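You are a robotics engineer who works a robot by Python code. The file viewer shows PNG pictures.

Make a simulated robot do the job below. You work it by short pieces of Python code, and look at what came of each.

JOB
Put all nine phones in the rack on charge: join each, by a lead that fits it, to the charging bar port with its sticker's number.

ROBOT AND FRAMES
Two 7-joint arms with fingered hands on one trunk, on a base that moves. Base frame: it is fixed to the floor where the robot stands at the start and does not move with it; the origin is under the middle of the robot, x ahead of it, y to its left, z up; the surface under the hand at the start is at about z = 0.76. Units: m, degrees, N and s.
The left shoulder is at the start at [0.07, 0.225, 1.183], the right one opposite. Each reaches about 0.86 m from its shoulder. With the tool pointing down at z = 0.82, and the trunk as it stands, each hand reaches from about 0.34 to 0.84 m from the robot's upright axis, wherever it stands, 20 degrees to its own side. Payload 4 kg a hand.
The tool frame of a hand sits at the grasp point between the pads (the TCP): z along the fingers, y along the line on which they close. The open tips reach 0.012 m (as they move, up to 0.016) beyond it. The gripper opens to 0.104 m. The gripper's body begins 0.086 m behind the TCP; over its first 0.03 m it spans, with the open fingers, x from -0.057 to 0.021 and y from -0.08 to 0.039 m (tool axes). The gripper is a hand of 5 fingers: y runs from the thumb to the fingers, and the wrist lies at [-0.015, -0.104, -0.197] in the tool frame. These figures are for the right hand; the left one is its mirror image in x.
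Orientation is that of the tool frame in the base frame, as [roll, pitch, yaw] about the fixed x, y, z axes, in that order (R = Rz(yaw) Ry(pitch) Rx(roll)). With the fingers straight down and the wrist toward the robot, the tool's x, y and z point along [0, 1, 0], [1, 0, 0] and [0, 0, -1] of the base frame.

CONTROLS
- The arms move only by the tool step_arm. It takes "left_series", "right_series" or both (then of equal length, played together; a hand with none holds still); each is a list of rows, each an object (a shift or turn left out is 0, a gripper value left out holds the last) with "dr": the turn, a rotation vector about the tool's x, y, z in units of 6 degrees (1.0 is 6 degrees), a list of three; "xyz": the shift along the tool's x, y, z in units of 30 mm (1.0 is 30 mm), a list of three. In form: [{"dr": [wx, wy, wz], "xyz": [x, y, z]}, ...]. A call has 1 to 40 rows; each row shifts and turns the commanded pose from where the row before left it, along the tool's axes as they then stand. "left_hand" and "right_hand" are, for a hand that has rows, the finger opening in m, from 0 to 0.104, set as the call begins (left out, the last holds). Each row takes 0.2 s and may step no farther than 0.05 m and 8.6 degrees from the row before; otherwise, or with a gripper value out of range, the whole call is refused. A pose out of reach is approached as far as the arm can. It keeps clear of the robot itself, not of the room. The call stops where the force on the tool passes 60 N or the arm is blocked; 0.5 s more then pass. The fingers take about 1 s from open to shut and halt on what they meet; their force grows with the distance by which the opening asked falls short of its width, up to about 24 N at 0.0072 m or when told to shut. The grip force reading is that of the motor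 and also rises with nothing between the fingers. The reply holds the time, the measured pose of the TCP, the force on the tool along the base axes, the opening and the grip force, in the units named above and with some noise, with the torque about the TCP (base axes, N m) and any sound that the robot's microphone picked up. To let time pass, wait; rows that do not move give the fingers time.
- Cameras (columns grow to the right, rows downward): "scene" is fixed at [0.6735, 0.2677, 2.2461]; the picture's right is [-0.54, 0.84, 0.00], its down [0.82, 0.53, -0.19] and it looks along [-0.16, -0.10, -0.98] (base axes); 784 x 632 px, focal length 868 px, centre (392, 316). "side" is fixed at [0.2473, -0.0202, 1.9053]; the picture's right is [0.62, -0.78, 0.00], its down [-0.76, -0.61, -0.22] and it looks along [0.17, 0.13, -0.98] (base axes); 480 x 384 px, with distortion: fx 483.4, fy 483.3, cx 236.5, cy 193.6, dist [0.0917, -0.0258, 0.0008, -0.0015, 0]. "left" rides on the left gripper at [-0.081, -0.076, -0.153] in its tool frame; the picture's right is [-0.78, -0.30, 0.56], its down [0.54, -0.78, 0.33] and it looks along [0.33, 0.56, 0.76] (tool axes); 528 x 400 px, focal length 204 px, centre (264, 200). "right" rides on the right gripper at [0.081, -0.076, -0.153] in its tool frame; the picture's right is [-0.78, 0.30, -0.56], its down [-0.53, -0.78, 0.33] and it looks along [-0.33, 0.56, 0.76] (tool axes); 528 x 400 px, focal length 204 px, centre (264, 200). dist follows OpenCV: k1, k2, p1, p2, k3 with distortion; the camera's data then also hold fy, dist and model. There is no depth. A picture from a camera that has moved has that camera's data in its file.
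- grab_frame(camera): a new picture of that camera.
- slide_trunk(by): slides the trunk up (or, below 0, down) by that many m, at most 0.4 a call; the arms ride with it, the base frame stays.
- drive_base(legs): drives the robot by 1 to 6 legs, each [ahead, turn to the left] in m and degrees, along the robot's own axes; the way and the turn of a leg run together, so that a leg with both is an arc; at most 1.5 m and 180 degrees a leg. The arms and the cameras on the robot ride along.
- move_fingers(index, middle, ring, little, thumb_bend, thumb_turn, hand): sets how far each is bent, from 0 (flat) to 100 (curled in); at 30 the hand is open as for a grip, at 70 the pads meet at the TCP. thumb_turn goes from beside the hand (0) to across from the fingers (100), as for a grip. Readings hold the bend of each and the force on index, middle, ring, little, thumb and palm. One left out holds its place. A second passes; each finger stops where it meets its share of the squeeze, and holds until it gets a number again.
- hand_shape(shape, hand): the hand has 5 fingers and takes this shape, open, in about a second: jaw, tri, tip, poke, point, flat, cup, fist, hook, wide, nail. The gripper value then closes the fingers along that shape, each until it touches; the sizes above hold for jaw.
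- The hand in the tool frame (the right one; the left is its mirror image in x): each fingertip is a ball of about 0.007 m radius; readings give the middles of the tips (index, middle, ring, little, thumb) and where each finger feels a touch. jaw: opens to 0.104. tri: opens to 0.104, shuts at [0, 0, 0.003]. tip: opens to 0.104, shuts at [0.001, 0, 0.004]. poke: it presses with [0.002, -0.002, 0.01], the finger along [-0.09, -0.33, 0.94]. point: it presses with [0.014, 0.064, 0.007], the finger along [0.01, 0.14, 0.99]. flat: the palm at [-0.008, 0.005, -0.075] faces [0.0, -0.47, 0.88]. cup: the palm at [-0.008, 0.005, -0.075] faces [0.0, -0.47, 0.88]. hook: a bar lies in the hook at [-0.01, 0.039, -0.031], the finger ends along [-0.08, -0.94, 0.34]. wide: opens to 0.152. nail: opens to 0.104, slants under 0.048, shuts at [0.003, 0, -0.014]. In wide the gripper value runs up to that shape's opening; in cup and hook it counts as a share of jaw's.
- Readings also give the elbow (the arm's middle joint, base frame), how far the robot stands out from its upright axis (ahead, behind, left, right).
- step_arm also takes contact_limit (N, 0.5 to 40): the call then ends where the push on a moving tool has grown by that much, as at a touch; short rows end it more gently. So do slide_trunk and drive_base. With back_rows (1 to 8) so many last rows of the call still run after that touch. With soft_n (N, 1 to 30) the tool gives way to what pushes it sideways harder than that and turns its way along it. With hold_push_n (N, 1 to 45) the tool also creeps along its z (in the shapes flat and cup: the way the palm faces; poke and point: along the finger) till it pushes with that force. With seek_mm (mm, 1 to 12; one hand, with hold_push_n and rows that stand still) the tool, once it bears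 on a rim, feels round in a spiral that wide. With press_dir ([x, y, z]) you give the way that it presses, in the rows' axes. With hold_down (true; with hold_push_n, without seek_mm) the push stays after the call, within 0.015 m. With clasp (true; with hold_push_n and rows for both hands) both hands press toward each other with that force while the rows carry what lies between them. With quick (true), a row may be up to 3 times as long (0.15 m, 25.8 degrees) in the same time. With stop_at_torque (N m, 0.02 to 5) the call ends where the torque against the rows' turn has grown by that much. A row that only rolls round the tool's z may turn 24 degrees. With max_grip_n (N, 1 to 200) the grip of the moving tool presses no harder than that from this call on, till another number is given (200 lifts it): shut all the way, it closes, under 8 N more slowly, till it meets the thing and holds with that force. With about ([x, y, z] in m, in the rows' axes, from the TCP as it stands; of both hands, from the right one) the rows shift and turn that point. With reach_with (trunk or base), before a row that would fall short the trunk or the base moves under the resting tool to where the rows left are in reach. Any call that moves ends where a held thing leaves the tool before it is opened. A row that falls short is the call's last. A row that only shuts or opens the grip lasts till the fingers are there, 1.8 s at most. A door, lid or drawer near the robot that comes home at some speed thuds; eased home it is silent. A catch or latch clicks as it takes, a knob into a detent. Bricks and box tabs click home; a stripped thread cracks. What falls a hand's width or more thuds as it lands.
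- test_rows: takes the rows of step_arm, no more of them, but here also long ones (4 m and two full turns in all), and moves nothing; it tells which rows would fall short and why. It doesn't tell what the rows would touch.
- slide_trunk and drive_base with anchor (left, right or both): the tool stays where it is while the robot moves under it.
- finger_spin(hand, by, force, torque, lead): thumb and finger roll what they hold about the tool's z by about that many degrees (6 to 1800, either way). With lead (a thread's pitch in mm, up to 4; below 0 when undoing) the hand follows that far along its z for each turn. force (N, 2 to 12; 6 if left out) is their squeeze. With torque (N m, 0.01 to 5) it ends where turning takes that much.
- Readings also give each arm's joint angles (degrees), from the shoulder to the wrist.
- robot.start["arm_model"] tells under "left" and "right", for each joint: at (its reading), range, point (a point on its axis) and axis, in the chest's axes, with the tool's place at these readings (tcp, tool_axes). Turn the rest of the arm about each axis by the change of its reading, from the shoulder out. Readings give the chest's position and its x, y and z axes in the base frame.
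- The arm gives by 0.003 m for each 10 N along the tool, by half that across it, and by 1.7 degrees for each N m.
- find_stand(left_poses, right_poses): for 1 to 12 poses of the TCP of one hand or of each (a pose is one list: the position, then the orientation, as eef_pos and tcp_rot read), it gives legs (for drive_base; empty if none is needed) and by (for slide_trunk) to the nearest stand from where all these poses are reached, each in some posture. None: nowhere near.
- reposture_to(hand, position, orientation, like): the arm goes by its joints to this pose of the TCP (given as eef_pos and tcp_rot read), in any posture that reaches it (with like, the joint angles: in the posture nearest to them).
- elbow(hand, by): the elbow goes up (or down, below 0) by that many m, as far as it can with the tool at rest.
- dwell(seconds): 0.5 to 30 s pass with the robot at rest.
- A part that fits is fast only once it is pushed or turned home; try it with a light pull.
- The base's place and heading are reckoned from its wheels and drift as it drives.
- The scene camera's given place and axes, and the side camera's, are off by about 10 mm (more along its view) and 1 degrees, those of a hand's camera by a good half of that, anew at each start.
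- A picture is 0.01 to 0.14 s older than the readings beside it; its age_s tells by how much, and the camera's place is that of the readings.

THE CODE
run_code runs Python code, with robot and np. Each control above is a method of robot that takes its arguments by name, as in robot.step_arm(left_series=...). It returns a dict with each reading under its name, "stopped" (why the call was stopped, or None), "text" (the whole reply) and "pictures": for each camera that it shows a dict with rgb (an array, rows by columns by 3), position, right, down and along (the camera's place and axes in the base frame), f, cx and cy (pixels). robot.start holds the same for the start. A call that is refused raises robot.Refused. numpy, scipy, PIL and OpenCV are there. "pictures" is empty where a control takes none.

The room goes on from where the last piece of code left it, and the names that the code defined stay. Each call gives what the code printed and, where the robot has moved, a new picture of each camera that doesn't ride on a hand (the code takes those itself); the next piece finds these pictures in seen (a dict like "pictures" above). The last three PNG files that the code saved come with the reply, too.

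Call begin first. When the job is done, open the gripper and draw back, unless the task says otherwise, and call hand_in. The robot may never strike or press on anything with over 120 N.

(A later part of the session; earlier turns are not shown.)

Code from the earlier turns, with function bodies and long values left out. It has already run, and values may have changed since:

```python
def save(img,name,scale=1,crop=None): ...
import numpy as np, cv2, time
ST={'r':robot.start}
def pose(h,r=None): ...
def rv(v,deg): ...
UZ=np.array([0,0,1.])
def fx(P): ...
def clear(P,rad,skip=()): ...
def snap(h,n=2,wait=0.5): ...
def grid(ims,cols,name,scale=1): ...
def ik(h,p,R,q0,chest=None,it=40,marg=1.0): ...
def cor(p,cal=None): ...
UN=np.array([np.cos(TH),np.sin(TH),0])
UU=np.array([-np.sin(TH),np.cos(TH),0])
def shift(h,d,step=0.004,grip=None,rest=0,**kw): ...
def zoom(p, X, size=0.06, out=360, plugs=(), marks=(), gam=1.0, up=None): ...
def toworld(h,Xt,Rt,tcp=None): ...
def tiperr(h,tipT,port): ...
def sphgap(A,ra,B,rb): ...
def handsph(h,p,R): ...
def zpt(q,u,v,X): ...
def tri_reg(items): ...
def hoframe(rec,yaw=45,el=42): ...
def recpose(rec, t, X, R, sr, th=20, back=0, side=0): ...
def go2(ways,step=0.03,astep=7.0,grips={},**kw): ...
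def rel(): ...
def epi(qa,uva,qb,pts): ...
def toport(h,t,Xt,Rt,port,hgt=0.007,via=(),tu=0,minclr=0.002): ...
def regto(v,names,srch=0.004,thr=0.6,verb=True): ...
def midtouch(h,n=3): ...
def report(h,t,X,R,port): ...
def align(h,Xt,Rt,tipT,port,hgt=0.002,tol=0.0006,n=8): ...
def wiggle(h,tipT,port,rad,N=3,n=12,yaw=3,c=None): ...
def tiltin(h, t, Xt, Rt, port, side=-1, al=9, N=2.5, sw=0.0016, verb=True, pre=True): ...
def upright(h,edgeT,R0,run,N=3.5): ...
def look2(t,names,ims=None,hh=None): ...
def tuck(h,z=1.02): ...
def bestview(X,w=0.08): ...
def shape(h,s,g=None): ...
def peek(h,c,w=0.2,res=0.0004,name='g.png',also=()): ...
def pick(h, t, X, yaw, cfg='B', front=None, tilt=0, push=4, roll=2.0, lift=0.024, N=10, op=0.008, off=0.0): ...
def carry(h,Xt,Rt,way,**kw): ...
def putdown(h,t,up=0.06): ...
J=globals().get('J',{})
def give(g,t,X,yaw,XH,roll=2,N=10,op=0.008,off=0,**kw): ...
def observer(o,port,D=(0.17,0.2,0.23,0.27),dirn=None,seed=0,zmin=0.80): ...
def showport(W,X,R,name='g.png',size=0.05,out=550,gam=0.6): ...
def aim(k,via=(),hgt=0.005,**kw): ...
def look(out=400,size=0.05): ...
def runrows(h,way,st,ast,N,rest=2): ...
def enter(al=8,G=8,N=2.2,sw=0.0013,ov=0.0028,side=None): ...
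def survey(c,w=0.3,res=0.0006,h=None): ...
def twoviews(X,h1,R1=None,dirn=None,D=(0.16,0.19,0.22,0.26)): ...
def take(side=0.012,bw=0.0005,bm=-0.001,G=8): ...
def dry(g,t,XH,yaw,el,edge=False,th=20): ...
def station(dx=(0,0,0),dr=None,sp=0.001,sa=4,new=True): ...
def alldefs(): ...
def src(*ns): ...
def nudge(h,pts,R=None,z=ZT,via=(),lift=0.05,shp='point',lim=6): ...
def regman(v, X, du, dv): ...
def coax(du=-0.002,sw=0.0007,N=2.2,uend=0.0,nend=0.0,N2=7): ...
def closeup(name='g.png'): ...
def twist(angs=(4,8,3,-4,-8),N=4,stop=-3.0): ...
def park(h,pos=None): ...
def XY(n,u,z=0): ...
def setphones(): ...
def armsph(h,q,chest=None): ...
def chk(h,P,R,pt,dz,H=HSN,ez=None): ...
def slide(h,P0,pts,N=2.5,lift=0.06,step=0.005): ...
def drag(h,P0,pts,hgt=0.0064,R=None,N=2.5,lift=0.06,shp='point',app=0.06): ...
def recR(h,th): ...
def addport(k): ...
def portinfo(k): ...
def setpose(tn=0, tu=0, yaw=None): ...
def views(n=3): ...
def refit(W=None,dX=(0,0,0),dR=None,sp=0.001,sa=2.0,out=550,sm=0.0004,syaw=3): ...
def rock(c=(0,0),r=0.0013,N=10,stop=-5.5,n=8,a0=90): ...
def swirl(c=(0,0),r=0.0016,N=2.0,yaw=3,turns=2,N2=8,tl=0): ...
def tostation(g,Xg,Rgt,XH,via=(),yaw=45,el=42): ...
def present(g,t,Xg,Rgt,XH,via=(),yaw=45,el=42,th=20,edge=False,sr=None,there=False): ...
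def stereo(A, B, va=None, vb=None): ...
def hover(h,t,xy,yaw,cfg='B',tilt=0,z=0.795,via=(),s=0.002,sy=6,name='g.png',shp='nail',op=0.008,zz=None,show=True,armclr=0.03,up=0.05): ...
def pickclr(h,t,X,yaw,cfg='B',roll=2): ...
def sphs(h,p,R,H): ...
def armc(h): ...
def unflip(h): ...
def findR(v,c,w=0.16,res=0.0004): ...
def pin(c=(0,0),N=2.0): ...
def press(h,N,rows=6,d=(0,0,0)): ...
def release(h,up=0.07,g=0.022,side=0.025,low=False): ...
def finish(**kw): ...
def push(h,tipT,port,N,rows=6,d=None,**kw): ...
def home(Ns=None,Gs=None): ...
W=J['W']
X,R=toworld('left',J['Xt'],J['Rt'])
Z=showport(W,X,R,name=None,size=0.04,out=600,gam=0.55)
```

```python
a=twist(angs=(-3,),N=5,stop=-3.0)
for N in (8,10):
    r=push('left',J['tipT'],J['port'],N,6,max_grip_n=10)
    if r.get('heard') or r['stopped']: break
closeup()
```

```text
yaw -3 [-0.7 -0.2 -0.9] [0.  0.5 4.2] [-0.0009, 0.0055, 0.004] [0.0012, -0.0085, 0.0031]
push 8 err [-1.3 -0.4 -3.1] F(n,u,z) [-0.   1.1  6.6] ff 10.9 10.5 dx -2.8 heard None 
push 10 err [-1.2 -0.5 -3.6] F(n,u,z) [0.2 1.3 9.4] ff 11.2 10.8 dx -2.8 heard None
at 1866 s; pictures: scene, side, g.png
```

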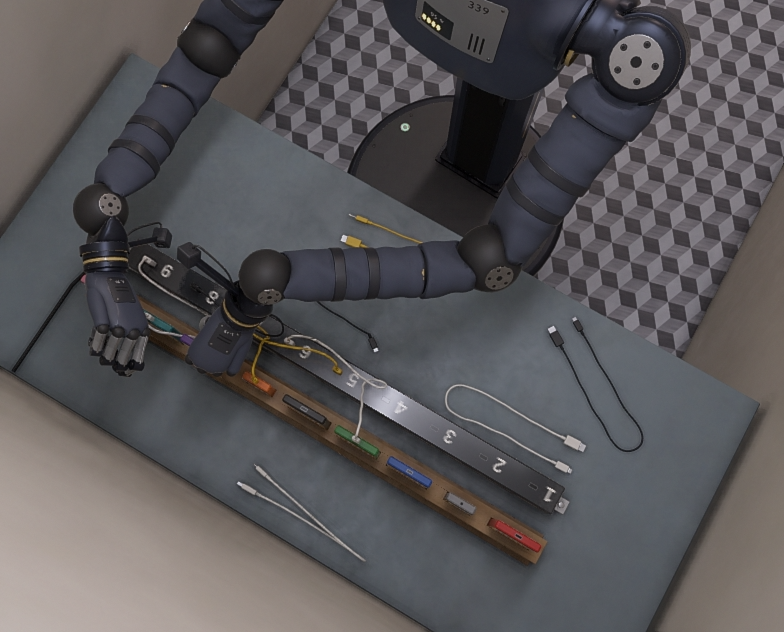

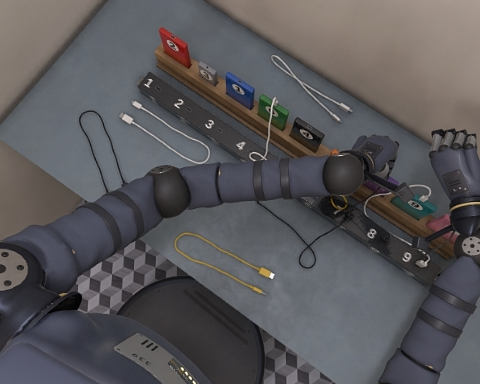

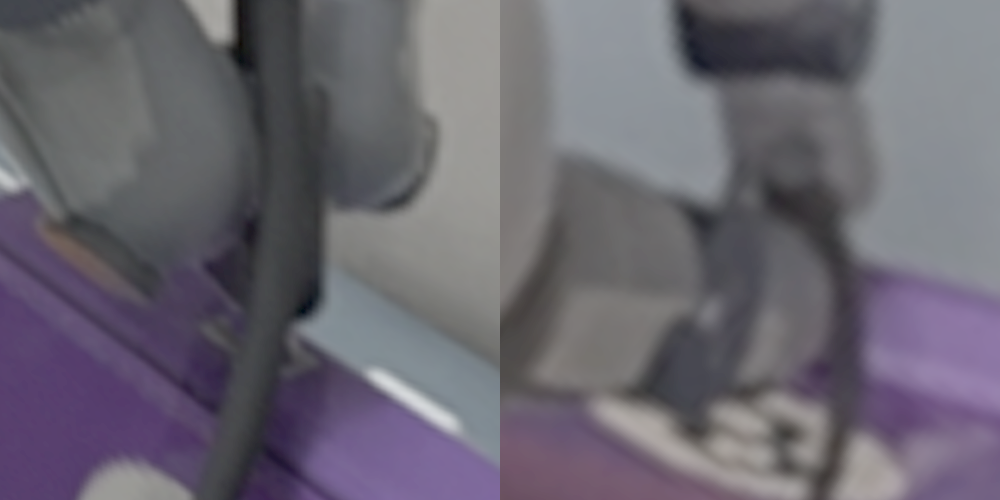

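```python
r=push('left',J['tipT'],J['port'],2,6)
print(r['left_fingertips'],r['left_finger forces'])
src('regto'); src('obspose'); src('portinfo'); src('zoom')
```

```text
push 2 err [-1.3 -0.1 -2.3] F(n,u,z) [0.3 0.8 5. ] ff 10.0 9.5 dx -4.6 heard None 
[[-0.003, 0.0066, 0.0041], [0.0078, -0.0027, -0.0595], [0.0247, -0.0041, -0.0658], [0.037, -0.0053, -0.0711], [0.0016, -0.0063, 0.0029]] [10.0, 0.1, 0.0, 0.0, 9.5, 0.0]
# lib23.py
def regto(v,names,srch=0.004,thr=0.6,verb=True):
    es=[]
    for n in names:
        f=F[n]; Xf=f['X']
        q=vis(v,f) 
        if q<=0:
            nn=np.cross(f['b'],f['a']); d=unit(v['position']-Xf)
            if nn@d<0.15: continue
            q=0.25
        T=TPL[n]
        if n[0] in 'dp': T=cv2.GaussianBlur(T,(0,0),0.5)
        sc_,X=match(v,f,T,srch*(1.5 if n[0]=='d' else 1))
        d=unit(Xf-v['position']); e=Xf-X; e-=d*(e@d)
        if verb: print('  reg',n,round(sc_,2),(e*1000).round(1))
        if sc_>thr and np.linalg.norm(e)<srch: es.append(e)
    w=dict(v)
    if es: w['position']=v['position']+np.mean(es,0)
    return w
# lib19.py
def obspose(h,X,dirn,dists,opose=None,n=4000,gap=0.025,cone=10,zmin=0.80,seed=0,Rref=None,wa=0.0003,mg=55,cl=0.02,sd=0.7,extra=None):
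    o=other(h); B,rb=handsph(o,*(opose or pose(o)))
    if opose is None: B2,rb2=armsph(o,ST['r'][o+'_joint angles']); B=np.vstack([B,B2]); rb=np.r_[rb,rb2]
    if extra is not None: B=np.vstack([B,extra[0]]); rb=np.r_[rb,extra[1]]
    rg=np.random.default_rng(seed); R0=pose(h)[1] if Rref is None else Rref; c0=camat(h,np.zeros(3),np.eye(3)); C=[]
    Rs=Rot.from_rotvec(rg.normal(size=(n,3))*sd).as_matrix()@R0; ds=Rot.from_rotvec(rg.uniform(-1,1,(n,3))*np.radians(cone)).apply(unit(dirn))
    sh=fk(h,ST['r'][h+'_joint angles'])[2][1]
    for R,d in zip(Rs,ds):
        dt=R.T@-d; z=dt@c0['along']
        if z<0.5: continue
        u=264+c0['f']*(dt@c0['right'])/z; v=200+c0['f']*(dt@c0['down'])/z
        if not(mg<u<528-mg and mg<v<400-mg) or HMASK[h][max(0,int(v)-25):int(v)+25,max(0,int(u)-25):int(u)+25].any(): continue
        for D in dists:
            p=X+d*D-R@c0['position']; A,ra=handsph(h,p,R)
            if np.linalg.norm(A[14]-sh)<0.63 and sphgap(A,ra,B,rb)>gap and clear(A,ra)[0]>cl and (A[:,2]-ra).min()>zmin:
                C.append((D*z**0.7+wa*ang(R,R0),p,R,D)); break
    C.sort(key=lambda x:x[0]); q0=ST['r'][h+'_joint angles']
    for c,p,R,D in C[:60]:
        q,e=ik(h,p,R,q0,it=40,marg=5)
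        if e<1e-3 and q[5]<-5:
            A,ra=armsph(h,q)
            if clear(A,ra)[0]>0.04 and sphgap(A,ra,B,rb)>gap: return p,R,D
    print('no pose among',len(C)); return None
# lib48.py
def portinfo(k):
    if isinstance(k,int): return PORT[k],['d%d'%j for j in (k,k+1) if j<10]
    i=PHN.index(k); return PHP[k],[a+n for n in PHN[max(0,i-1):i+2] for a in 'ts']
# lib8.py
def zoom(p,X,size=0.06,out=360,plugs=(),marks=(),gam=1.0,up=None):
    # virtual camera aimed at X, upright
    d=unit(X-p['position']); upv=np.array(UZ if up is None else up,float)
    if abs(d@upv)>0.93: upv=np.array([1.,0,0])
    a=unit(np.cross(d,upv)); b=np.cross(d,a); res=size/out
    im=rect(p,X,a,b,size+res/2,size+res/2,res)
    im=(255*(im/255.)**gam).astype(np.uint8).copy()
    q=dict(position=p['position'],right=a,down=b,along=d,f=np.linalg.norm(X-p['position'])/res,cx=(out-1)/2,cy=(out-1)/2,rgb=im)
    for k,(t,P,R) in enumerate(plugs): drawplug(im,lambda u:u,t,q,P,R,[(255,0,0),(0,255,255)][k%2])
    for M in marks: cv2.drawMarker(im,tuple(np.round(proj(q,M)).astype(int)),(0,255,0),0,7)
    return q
at 1867 s; pictures: scene, side
```

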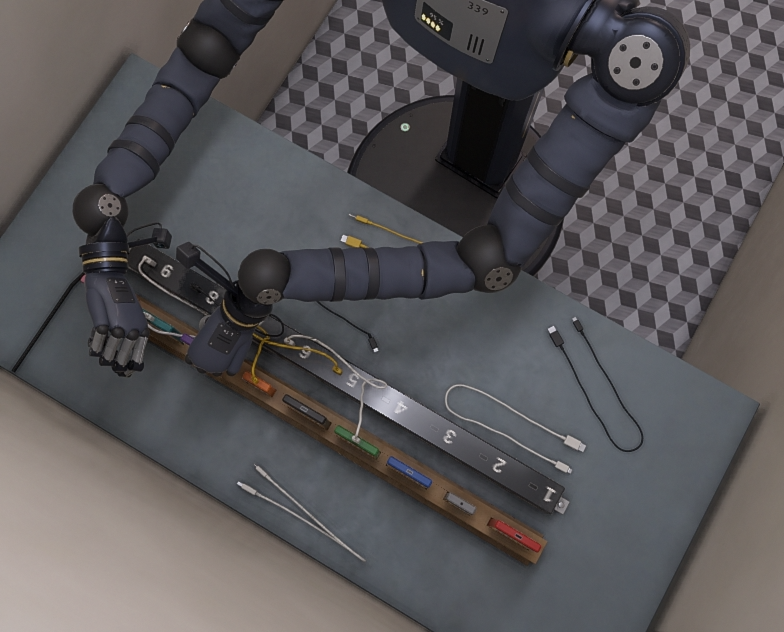

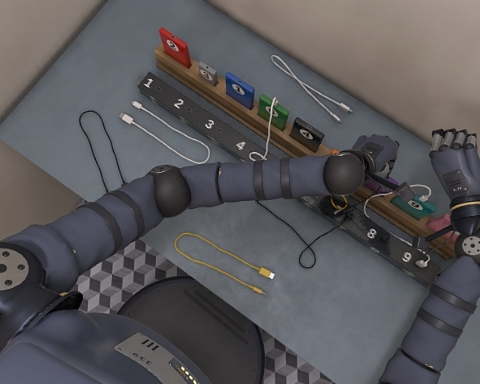

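```python
r=push('left',J['tipT'],J['port'],1.5,6,max_grip_n=6)
print(r['left_fingertips'],r['left_finger forces'],r['left_finger_gap'])
V=[cor(snap(c,3,0)) for c in ('right','left')]
grid([zoom(V[0],J['port']+UZ*0.012,0.05,600,gam=0.55),zoom(V[1],J['port']+UZ*0.012,0.06,600,gam=0.55)],2,'g.png')
```

```text
push 1.5 err [-0.5  0.1 -1.9] F(n,u,z) [0.  0.4 1.6] ff 6.7 6.5 dx -2.5 heard None 
[[-0.0017, 0.007, 0.0054], [0.0078, -0.0027, -0.0595], [0.0247, -0.0041, -0.0658], [0.037, -0.0053, -0.0711], [0.0008, -0.008, 0.0032]] [6.7, 0.0, 0.1, 0.0, 6.5, 0.1] 0.0
at 1869 s; pictures: scene, side, g.png
```

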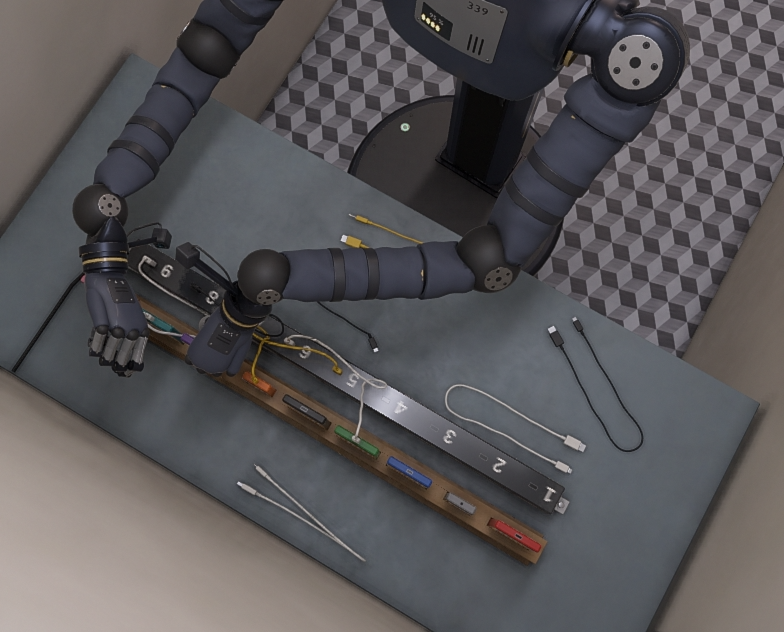

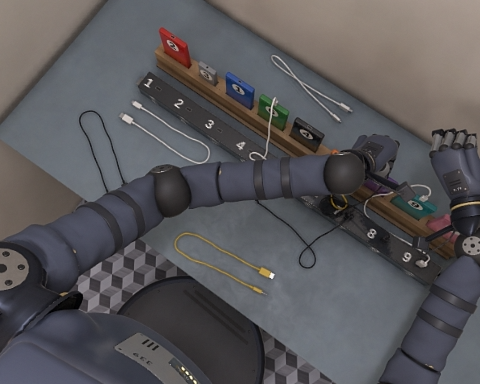

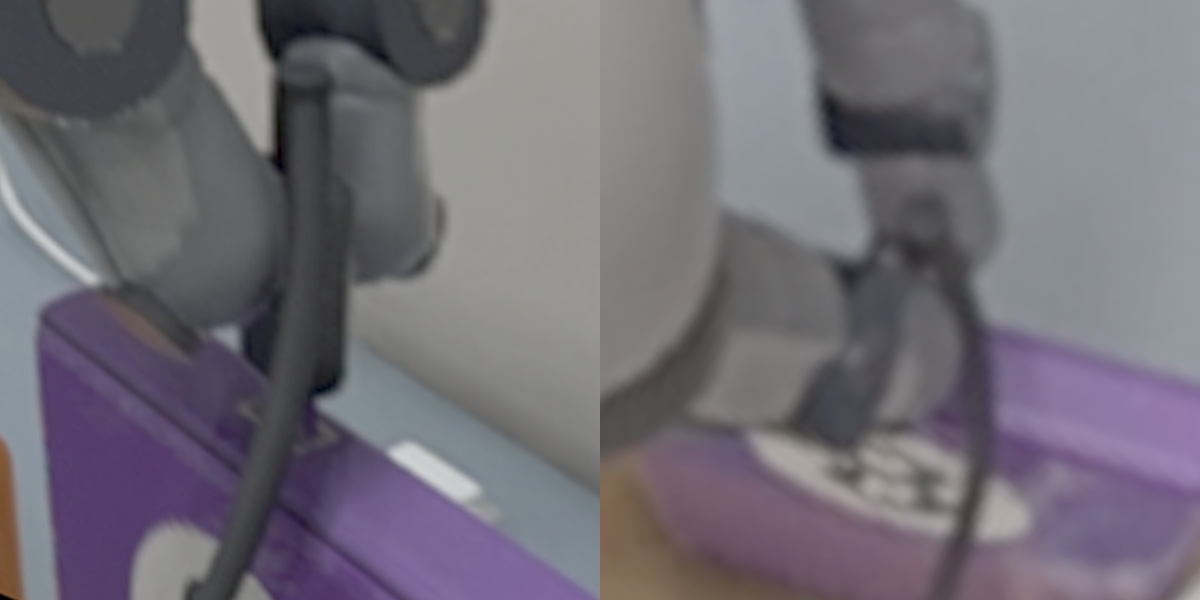

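```python
try:
    res=observer('right',J['port'],dirn=[0.1,-1,0.65],D=(0.12,0.14,0.17,0.2),zmin=0.95,direct=True)
    print(res[2],ST['r']['right_elbow'],ST['r']['left_finger forces'])
except Exception as e: print(e)
V=[cor(snap(c,3,0.3)) for c in ('right','left')]
print(V[0]['position']-J['port'])
grid([zoom(V[0],J['port']+UZ*0.012,0.05,600,gam=0.55),zoom(V[0],J['port']+UZ*0.004,0.022,600,gam=0.55)],2,'g.png')
```

```text
0.2 [0.3675, -0.3012, 1.1367] [6.8, 0.0, 0.1, 0.0, 6.7, 0.0]
Traceback (most recent call last):
  File "code223", line 5, in <module>
    V=[cor(snap(c,3,0.3)) for c in ('right','left')]
           ~~~~^^^^^^^^^
Refused: 0.3 is not a number from 0.5 to 30
at 1871 s; pictures: scene, side
```

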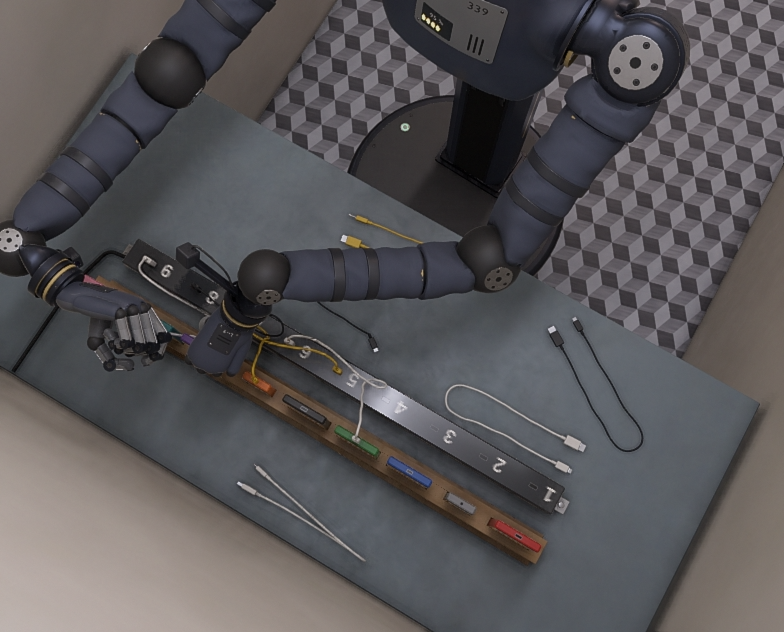

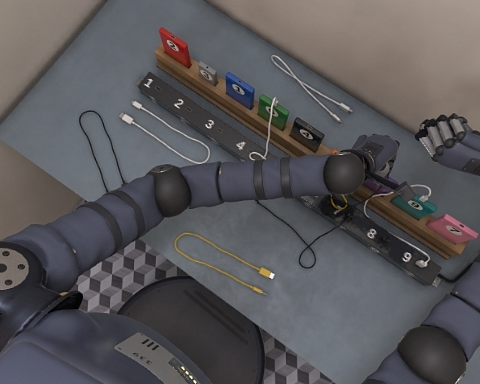

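```python
V=[cor(snap(c,4,0.5)) for c in ('right','left')]
print(V[0]['position']-J['port'])
grid([zoom(V[0],J['port']+UZ*0.012,0.05,600,gam=0.55),zoom(V[0],J['port']+UZ*0.004,0.022,600,gam=0.55)],2,'g.png')
```

```text
[ 0.0122 -0.1591  0.1313]
at 1872 s; pictures: scene, side, g.png
```

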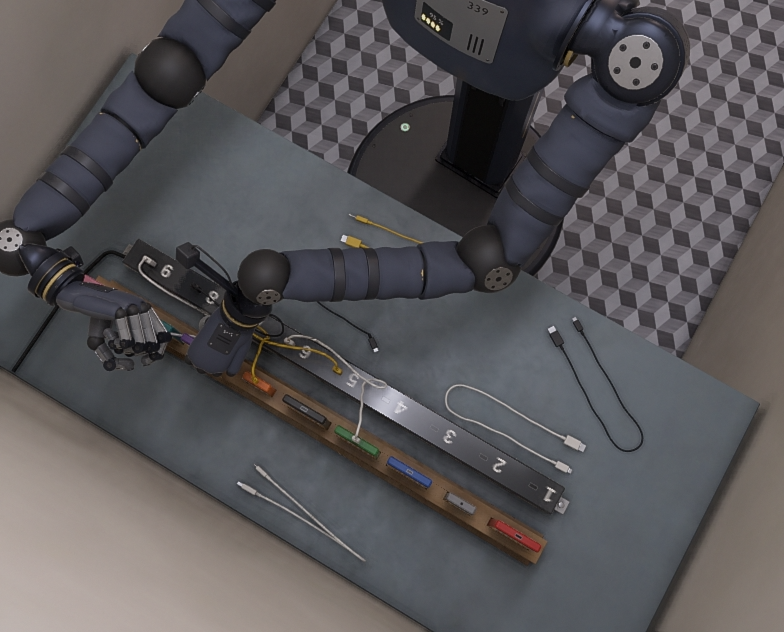

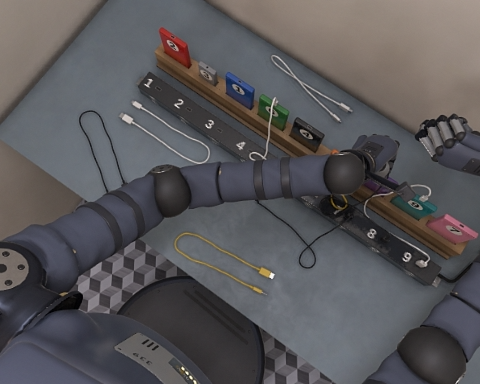

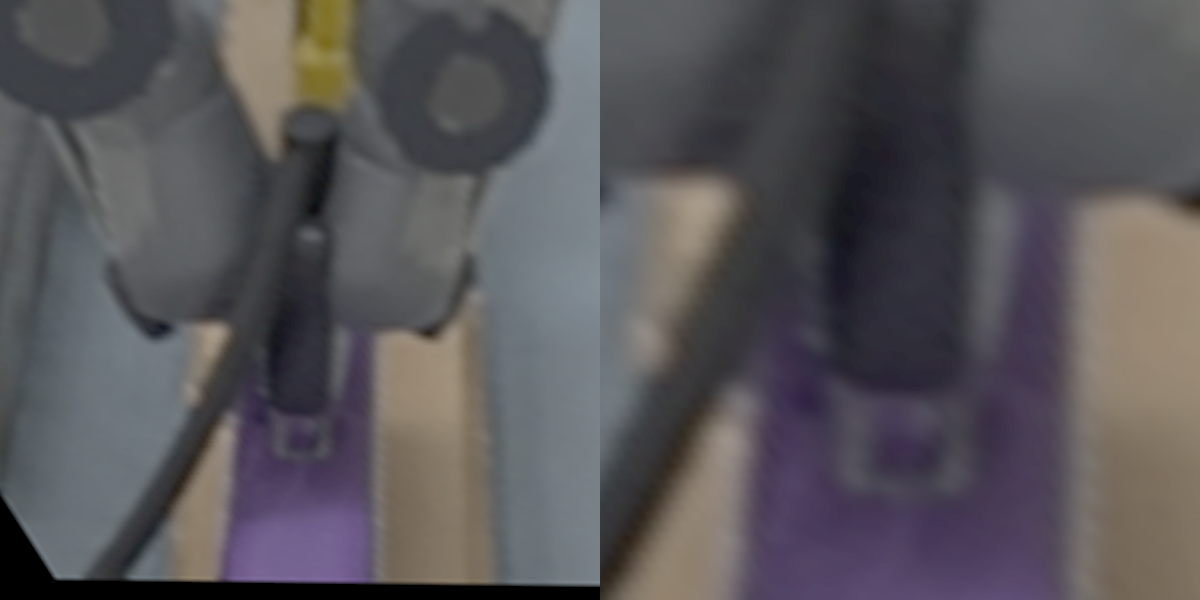

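```python
code='''
def pinchpt(h):
    T=np.array(ST['r'][h+'_fingertips']); return (T[0]+T[4])/2
def pstate(h,lab=''):
    p,R=pose(h); T=np.array(ST['r'][h+'_fingertips']); d=R@(T[0]-T[4]); r=ST['r']; Fm=r.get(h+'_mean force',r[h+'_ft_force'])
    print(lab,'pinch',((fx(p+R@pinchpt(h))-fx(J['port']))[0]*1000).round(1),'lineyaw %.1f'%np.degrees(np.arctan2(d@UU,d@UN)),'lean %.1f'%np.degrees(np.arcsin(R[:,2]@UU)),'F',np.round([np.dot(Fm,UN),np.dot(Fm,UU),Fm[2]],1),'ff',r[h+'_finger forces'][0],r[h+'_finger forces'][4],'dx %.1f dy %.1f'%((T[0,0]-T[4,0])*1000,(T[0,1]-T[4,1])*1000),r.get('heard') or '',r['stopped'] or '')
def swivel(h,deg,N=4,c=None,yaw=0,rest=2):
    p,R=pose(h); m=pinchpt(h); P=p+R@m; R1=rv(UZ,yaw)@rv(UN,deg)@R
    if c is not None: P=J['port']+UN*c[0]+UU*c[1]+UZ*(P[2]-J['port'][2])
    way=[]
    for s in np.linspace(0,1,max(2,int(max(abs(deg),abs(yaw))/1.5)+1))[1:]:
        Q=rv(UZ,yaw*s)@rv(UN,deg*s)@R; way.append((p+R@m+(P-p-R@m)*s-Q@m,Q))
    r,Fm=runrows(h,way,0.002,1.6,N,rest); pstate(h,'swivel'); return r
'''
open('lib64.py','w').write(code); exec(code)
pstate('left')
p,R=pose('left'); m=pinchpt('left'); R1=rv(UN,22)@R; print(R1[:,2]); p1=p+R@m-R1@m
print(ik('left',p1,R1,ST['r']['left_joint angles']))
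A,ra=handsph('left',p1,R1); B,rb=handsph('right',*pose('right')); print(sphgap(A,ra,B,rb),clear(A,ra))
```

```text
pinch [-1.3 -0.8 17.2] lineyaw -6.2 lean -21.1 F [ 0.2 -0.2  2.5] ff 7.1 6.7 dx -2.5 dy 15.0  
[ 0.0402  0.0182 -0.999 ]
(array([ 57.0618, -12.032 , -58.9819,  57.2871,   6.506 , -81.6996,  63.4491]), np.float64(1.0683410162973824e-05))
0.040010558827133266 (0.0113, 'purple', 0)
at 1872 s; pictures: none, as the robot has not moved
```

```python
r=push('left',J['tipT'],J['port'],3.5,4)
ims=[]
for k in range(3):
    r=swivel('left',7,3.5,c=(-0.001,-0.0003))
    v=cor(snap('right',2,0)); ims.append(zoom(v,J['port']+UZ*0.010,0.04,400,gam=0.55))
    T=np.array(r['left_fingertips'])
    if r['stopped'] or abs(T[0,0]-T[4,0])>0.004: break
v=cor(snap('left',2,0)); ims.append(zoom(v,J['port']+UZ*0.010,0.05,400,gam=0.55))
grid(ims,4,'g.png')
```

```text
push 3.5 err [-0.4 -0.  -2.4] F(n,u,z) [-0.   0.1  2.5] ff 7.2 7.0 dx -2.5 heard None 
swivel pinch [-1.2 -0.6 17.4] lineyaw -6.7 lean -14.2 F [ 0.4 -0.8  3.8] ff 7.1 6.9 dx -2.5 dy 14.7  
swivel pinch [-1.1  0.2 17. ] lineyaw -6.1 lean -7.5 F [ 0.1 -0.9  3.5] ff 7.3 7.0 dx -2.5 dy 14.7  
swivel pinch [-0.9 -0.8 16.3] lineyaw -5.0 lean -0.4 F [ 0.1 -1.7  3.2] ff 7.2 7.2 dx -2.5 dy 14.7
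at 1880 s; pictures: scene, side, g.png
```

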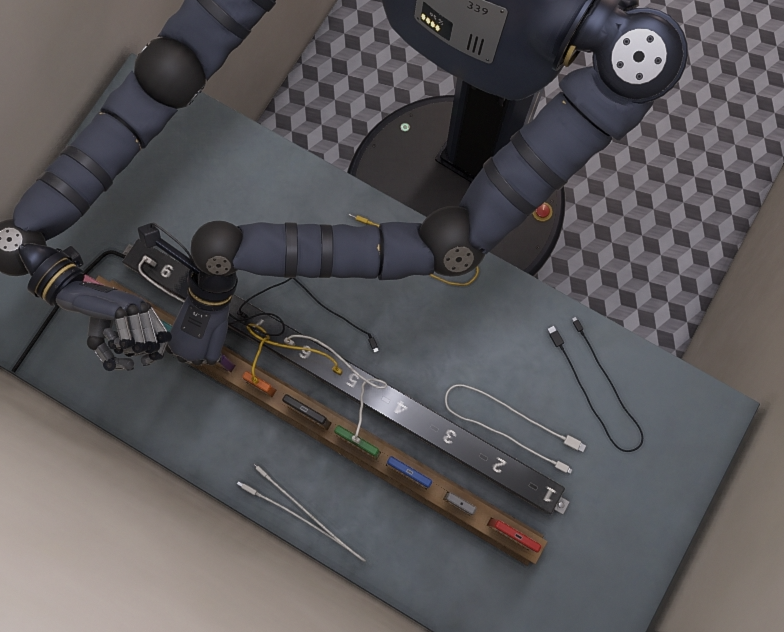

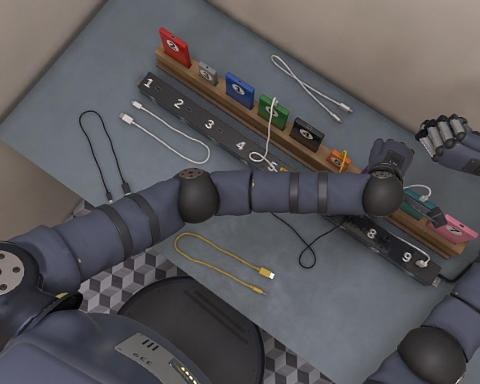

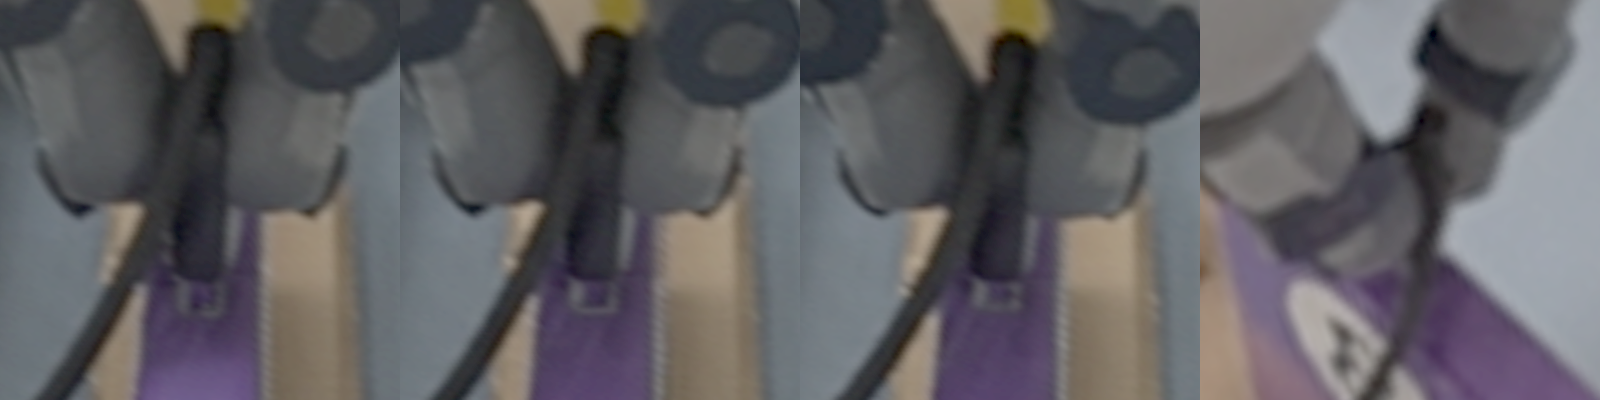

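```python
r=swivel('left',-2,3.5,c=(-0.0016,-0.0003))
for N,G in ((7,9),(10,10),(12,11),(14,12)):
    r=push('left',J['tipT'],J['port'],N,6,max_grip_n=G); pstate('left',N)
    T=np.array(r['left_fingertips'])
    if r.get('heard') or r['stopped'] or abs(T[0,0]-T[4,0])>0.0038: break
if not r['stopped']: r=push('left',J['tipT'],J['port'],2,6,max_grip_n=7); pstate('left')
V=[cor(snap(c,3,0)) for c in ('right','left')]
grid([zoom(V[0],J['port']+UZ*0.010,0.04,500,gam=0.55),zoom(V[1],J['port']+UZ*0.01,0.05,500,gam=0.55)],2,'g.png')
```

```text
swivel pinch [-1.8 -0.7 17.5] lineyaw -5.3 lean -2.2 F [ 0.5 -1.3  4.2] ff 7.4 6.9 dx -2.5 dy 14.7  
push 7 err [-1.3  5.8 -2. ] F(n,u,z) [ 0.3 -1.4  5.3] ff 11.1 10.9 dx -2.8 heard None 
7 pinch [-1.4 -0.7 16.8] lineyaw -7.3 lean -2.2 F [ 0.3 -1.4  5.3] ff 11.1 10.9 dx -2.8 dy 13.5  
push 10 err [-0.   7.  -3.4] F(n,u,z) [ 0.2 -1.4  8.8] ff 11.8 12.0 dx -4.8 heard None 
10 pinch [ 0.8 -1.7 15.3] lineyaw -15.3 lean -2.2 F [ 0.2 -1.4  8.8] ff 11.8 12.0 dx -4.8 dy 13.3  
push 2 err [-0.5  6.1 -2.9] F(n,u,z) [ 0.5 -1.2  4.6] ff 9.3 9.1 dx -1.3 heard None 
 pinch [-0.9 -1.3 15.8] lineyaw -0.9 lean -2.0 F [ 0.5 -1.2  4.6] ff 9.3 9.1 dx -1.3 dy 13.9
at 1886 s; pictures: scene, side, g.png
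```

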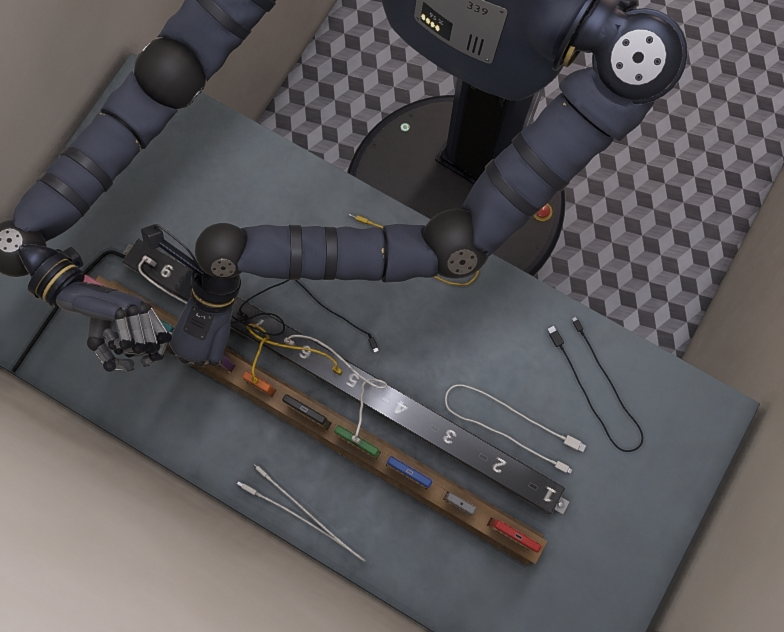

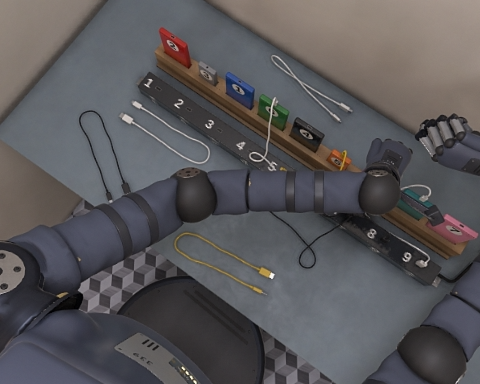

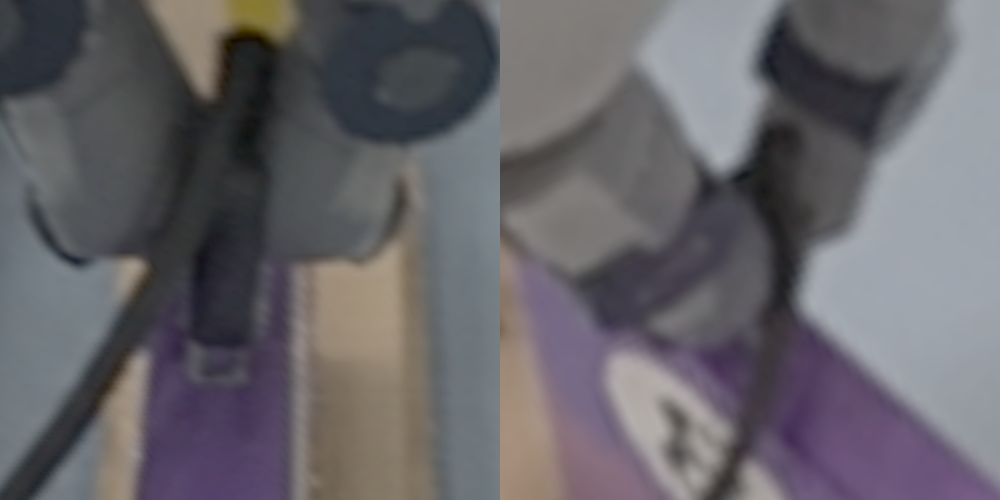

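```python
r=swivel('left',-6,3.5,c=(-0.0022,-0.0008),rest=4)
V=[cor(snap(c,3,0)) for c in ('right','left')]
grid([zoom(V[0],J['port']+UZ*0.010,0.04,500,gam=0.55),zoom(V[1],J['port']+UZ*0.01,0.05,500,gam=0.55)],2,'g.png')
print(r['text'])
```

```text
swivel pinch [-1.7 -0.5 16.7] lineyaw -2.1 lean -8.2 F [ 0.4 -0.5  3.5] ff 9.7 8.9 dx -1.3 dy 13.9  
time_s: 1887.5
left_eef_pos: [0.6412, -0.1037, 0.94]
left_tcp_rot: [178.3, 8.4, 97.5]
left_ft_force: [1.2, -0.9, 3.9]
left_mean force: [0.46, -0.43, 3.53]
left_moment: [-0.01, -0.02, -0.01]
left_finger_gap: 0.0
left_grip_force: 7.1
left_shape: tip
left_bend: [67.0, 100.0, 100.0, 100.0, 70.0, 100.0]
left_finger forces: [9.7, 0.0, 0.1, 0.0, 8.9, 0.0]
left_fingertips: [[-0.0014, 0.0068, 0.005], [0.0078, -0.0027, -0.0595], [0.0247, -0.0041, -0.0658], [0.037, -0.0053, -0.0711], [-0.0001, -0.0071, 0.0023]]
left_touch: [[-0.0009, 0.0036, 0.0037], -, -, -, [-0.0004, -0.0016, 0.0046]]
left_joint angles: [52.6, -7.5, -54.6, 64.9, 7.7, -77.2, 64.4]
left_elbow: [0.3342, 0.1664, 1.0753]
right_eef_pos: [0.7191, -0.1038, 1.098]
right_tcp_rot: [149.1, 70.1, -163.5]
right_ft_force: [-0.2, 0.4, 0.9]
right_mean force: [0.02, -0.18, -0.13]
right_moment: [0.01, -0.01, -0.01]
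right_finger_gap: 0.0103
right_grip_force: 0.0
right_shape: nail
right_bend: [74.0, 93.0, 95.0, 96.0, 50.0, 100.0]
right_finger forces: [0.0, 0.1, 0.0, 0.1, 0.1, 0.0]
right_fingertips: [[0.0037, 0.0123, -0.0139], [-0.0086, -0.0043, -0.0472], [-0.0247, -0.0064, -0.0565], [-0.0368, -0.0082, -0.0623], [0.0027, -0.0129, -0.0151]]
right_joint angles: [63.0, 14.6, -19.6, 35.7, 106.4, -87.4, -154.7]
right_elbow: [0.366, -0.3016, 1.1367]
left joints allow a turn about the tool's z of: [100.0, -20.0]
trunk travel left (down, up): [-0.76, 0.18]
robot x, y, heading: [-0.0002, -0.001, -0.2]
stands out: [0.744, 0.27, 0.308, 0.368]
chest position: [-0.0006, -0.0005, 1.2646]
chest axes: [[1.0, 0.0, 0.0001], [0.0, 1.0, 0.0001], [-0.0001, -0.0001, 1.0]]
at 1888 s; pictures: scene, side, g.png
```

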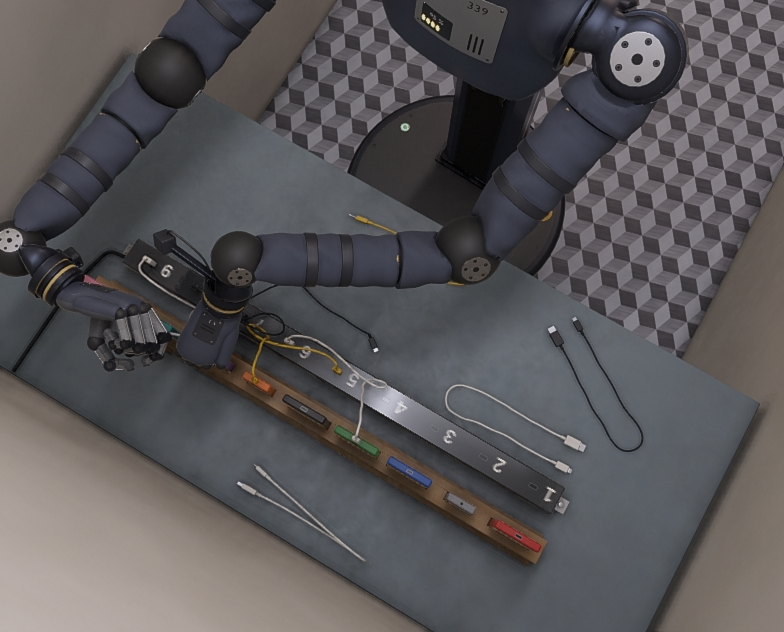

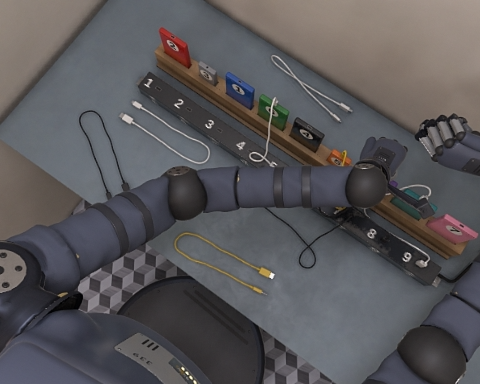

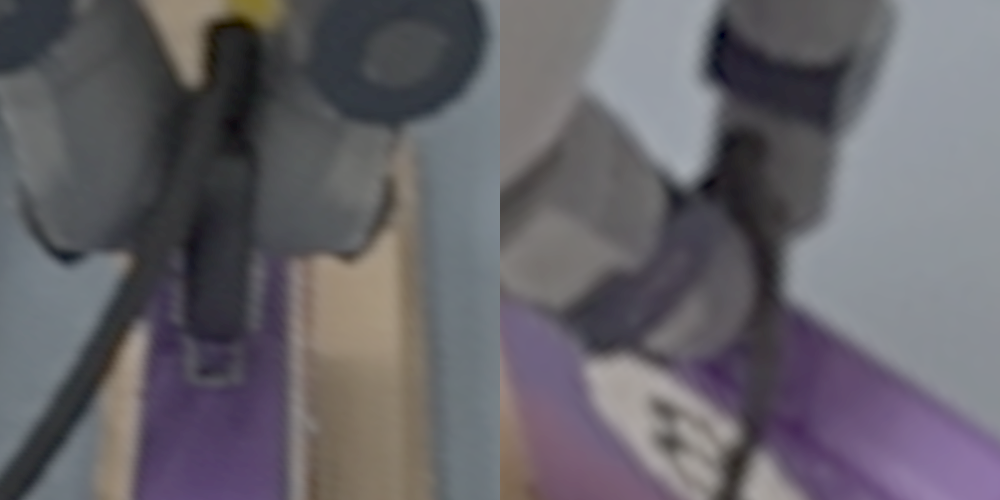

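```python
r=swivel('left',-2,4,c=(-0.0026,-0.0008),rest=3)
ims=[]
for N in (8,10.5,13):
    r=push('left',J['tipT'],J['port'],N,7); pstate('left',N)
    T=np.array(r['left_fingertips']); ims.append(zoom(cor(snap('right',1,0)),J['port']+UZ*0.010,0.04,400,gam=0.55))
    if r.get('heard') or r['stopped'] or abs(T[0,0]-T[4,0])>0.0052: break
if not r['stopped']: r=push('left',J['tipT'],J['port'],2,8); pstate('left')
ims.append(zoom(cor(snap('right',3,0)),J['port']+UZ*0.010,0.04,400,gam=0.55))
grid(ims,4,'g.png')
```

```text
swivel pinch [-3.4  1.  17.2] lineyaw -2.4 lean -10.3 F [ 0.8 -0.   3.8] ff 10.0 8.8 dx -1.3 dy 13.9  
push 8 err [-3.8  3.7 -4.2] F(n,u,z) [ 0.8 -0.1  6.8] ff 10.6 9.4 dx -1.3 heard None 
8 pinch [-4.4 -0.9 15.3] lineyaw -2.3 lean -10.4 F [ 0.8 -0.1  6.8] ff 10.6 9.4 dx -1.3 dy 13.9  
push 10.5 err [-2.6  5.  -8.1] F(n,u,z) [0.7 0.  8. ] ff 10.3 10.2 dx -1.3 heard snap 
10.5 pinch [-3.2  0.5 11.4] lineyaw -2.3 lean -10.5 F [0.7 0.  8. ] ff 10.3 10.2 dx -1.3 dy 13.9 snap 
push 2 err [-2.9  5.5 -6.8] F(n,u,z) [1.1 0.3 3.6] ff 9.9 8.4 dx -1.3 heard None 
 pinch [-3.3  0.9 12.7] lineyaw -2.2 lean -10.3 F [1.1 0.3 3.6] ff 9.9 8.4 dx -1.3 dy 13.9
at 1894 s; pictures: scene, side, g.png
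```

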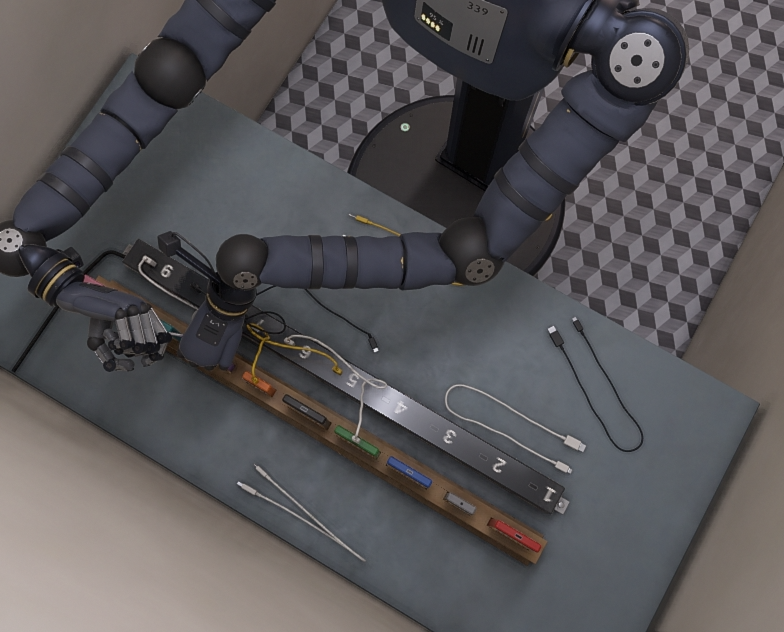

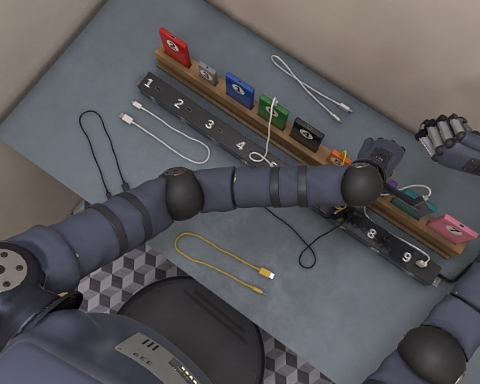

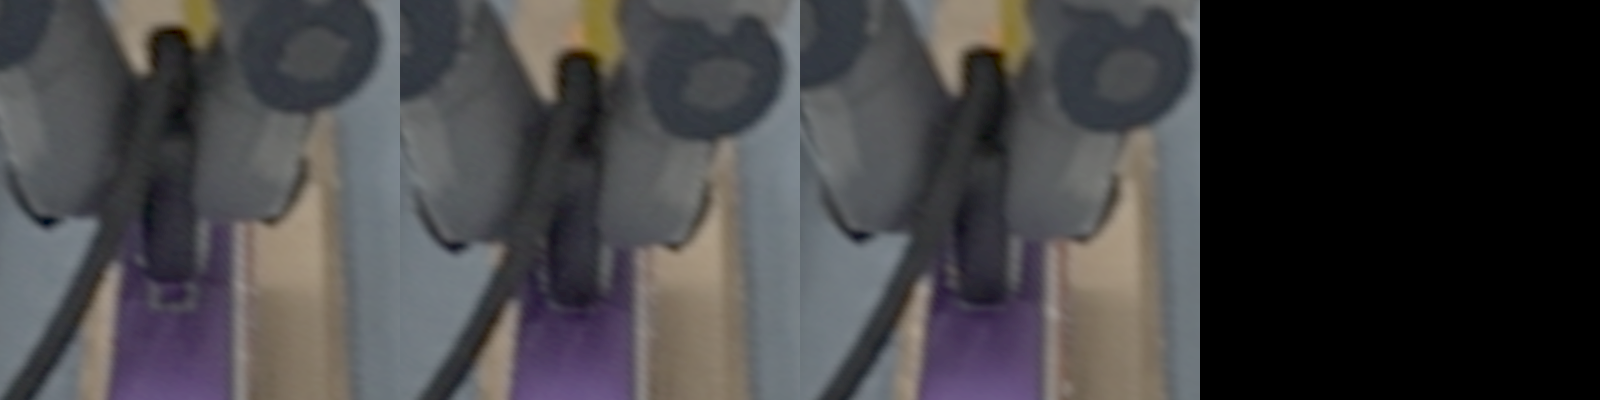

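```python
src('park')
finish()
save(J['last'],'g1.png') if not isinstance(J['last'],dict) else grid([J['last']],1,'g1.png')
src('survey'); src('tmap')
```

```text
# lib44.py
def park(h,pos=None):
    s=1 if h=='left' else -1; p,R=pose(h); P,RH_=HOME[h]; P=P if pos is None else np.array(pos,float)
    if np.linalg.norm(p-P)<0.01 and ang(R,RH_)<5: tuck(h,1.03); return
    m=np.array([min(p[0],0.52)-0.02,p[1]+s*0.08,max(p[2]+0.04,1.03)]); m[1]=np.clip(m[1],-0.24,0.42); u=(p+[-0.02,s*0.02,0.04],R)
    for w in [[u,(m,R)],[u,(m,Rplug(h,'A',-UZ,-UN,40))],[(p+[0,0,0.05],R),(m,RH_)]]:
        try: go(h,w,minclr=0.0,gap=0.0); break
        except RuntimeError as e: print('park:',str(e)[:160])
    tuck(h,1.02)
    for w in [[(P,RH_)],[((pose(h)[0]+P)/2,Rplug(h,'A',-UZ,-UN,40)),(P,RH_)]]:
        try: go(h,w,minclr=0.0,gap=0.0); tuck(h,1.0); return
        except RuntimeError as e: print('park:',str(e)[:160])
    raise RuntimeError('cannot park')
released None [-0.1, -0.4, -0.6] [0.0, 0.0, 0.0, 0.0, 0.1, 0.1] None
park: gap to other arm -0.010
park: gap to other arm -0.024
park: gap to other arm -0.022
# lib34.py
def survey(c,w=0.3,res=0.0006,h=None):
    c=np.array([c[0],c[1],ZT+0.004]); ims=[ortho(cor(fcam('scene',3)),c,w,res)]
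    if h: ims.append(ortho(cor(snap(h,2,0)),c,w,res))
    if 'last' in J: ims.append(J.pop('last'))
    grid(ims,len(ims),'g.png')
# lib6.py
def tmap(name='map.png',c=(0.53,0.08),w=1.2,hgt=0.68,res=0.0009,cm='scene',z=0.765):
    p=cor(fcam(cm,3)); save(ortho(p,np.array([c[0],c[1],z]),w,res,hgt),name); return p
at 1912 s; pictures: scene, side, g1.png
```

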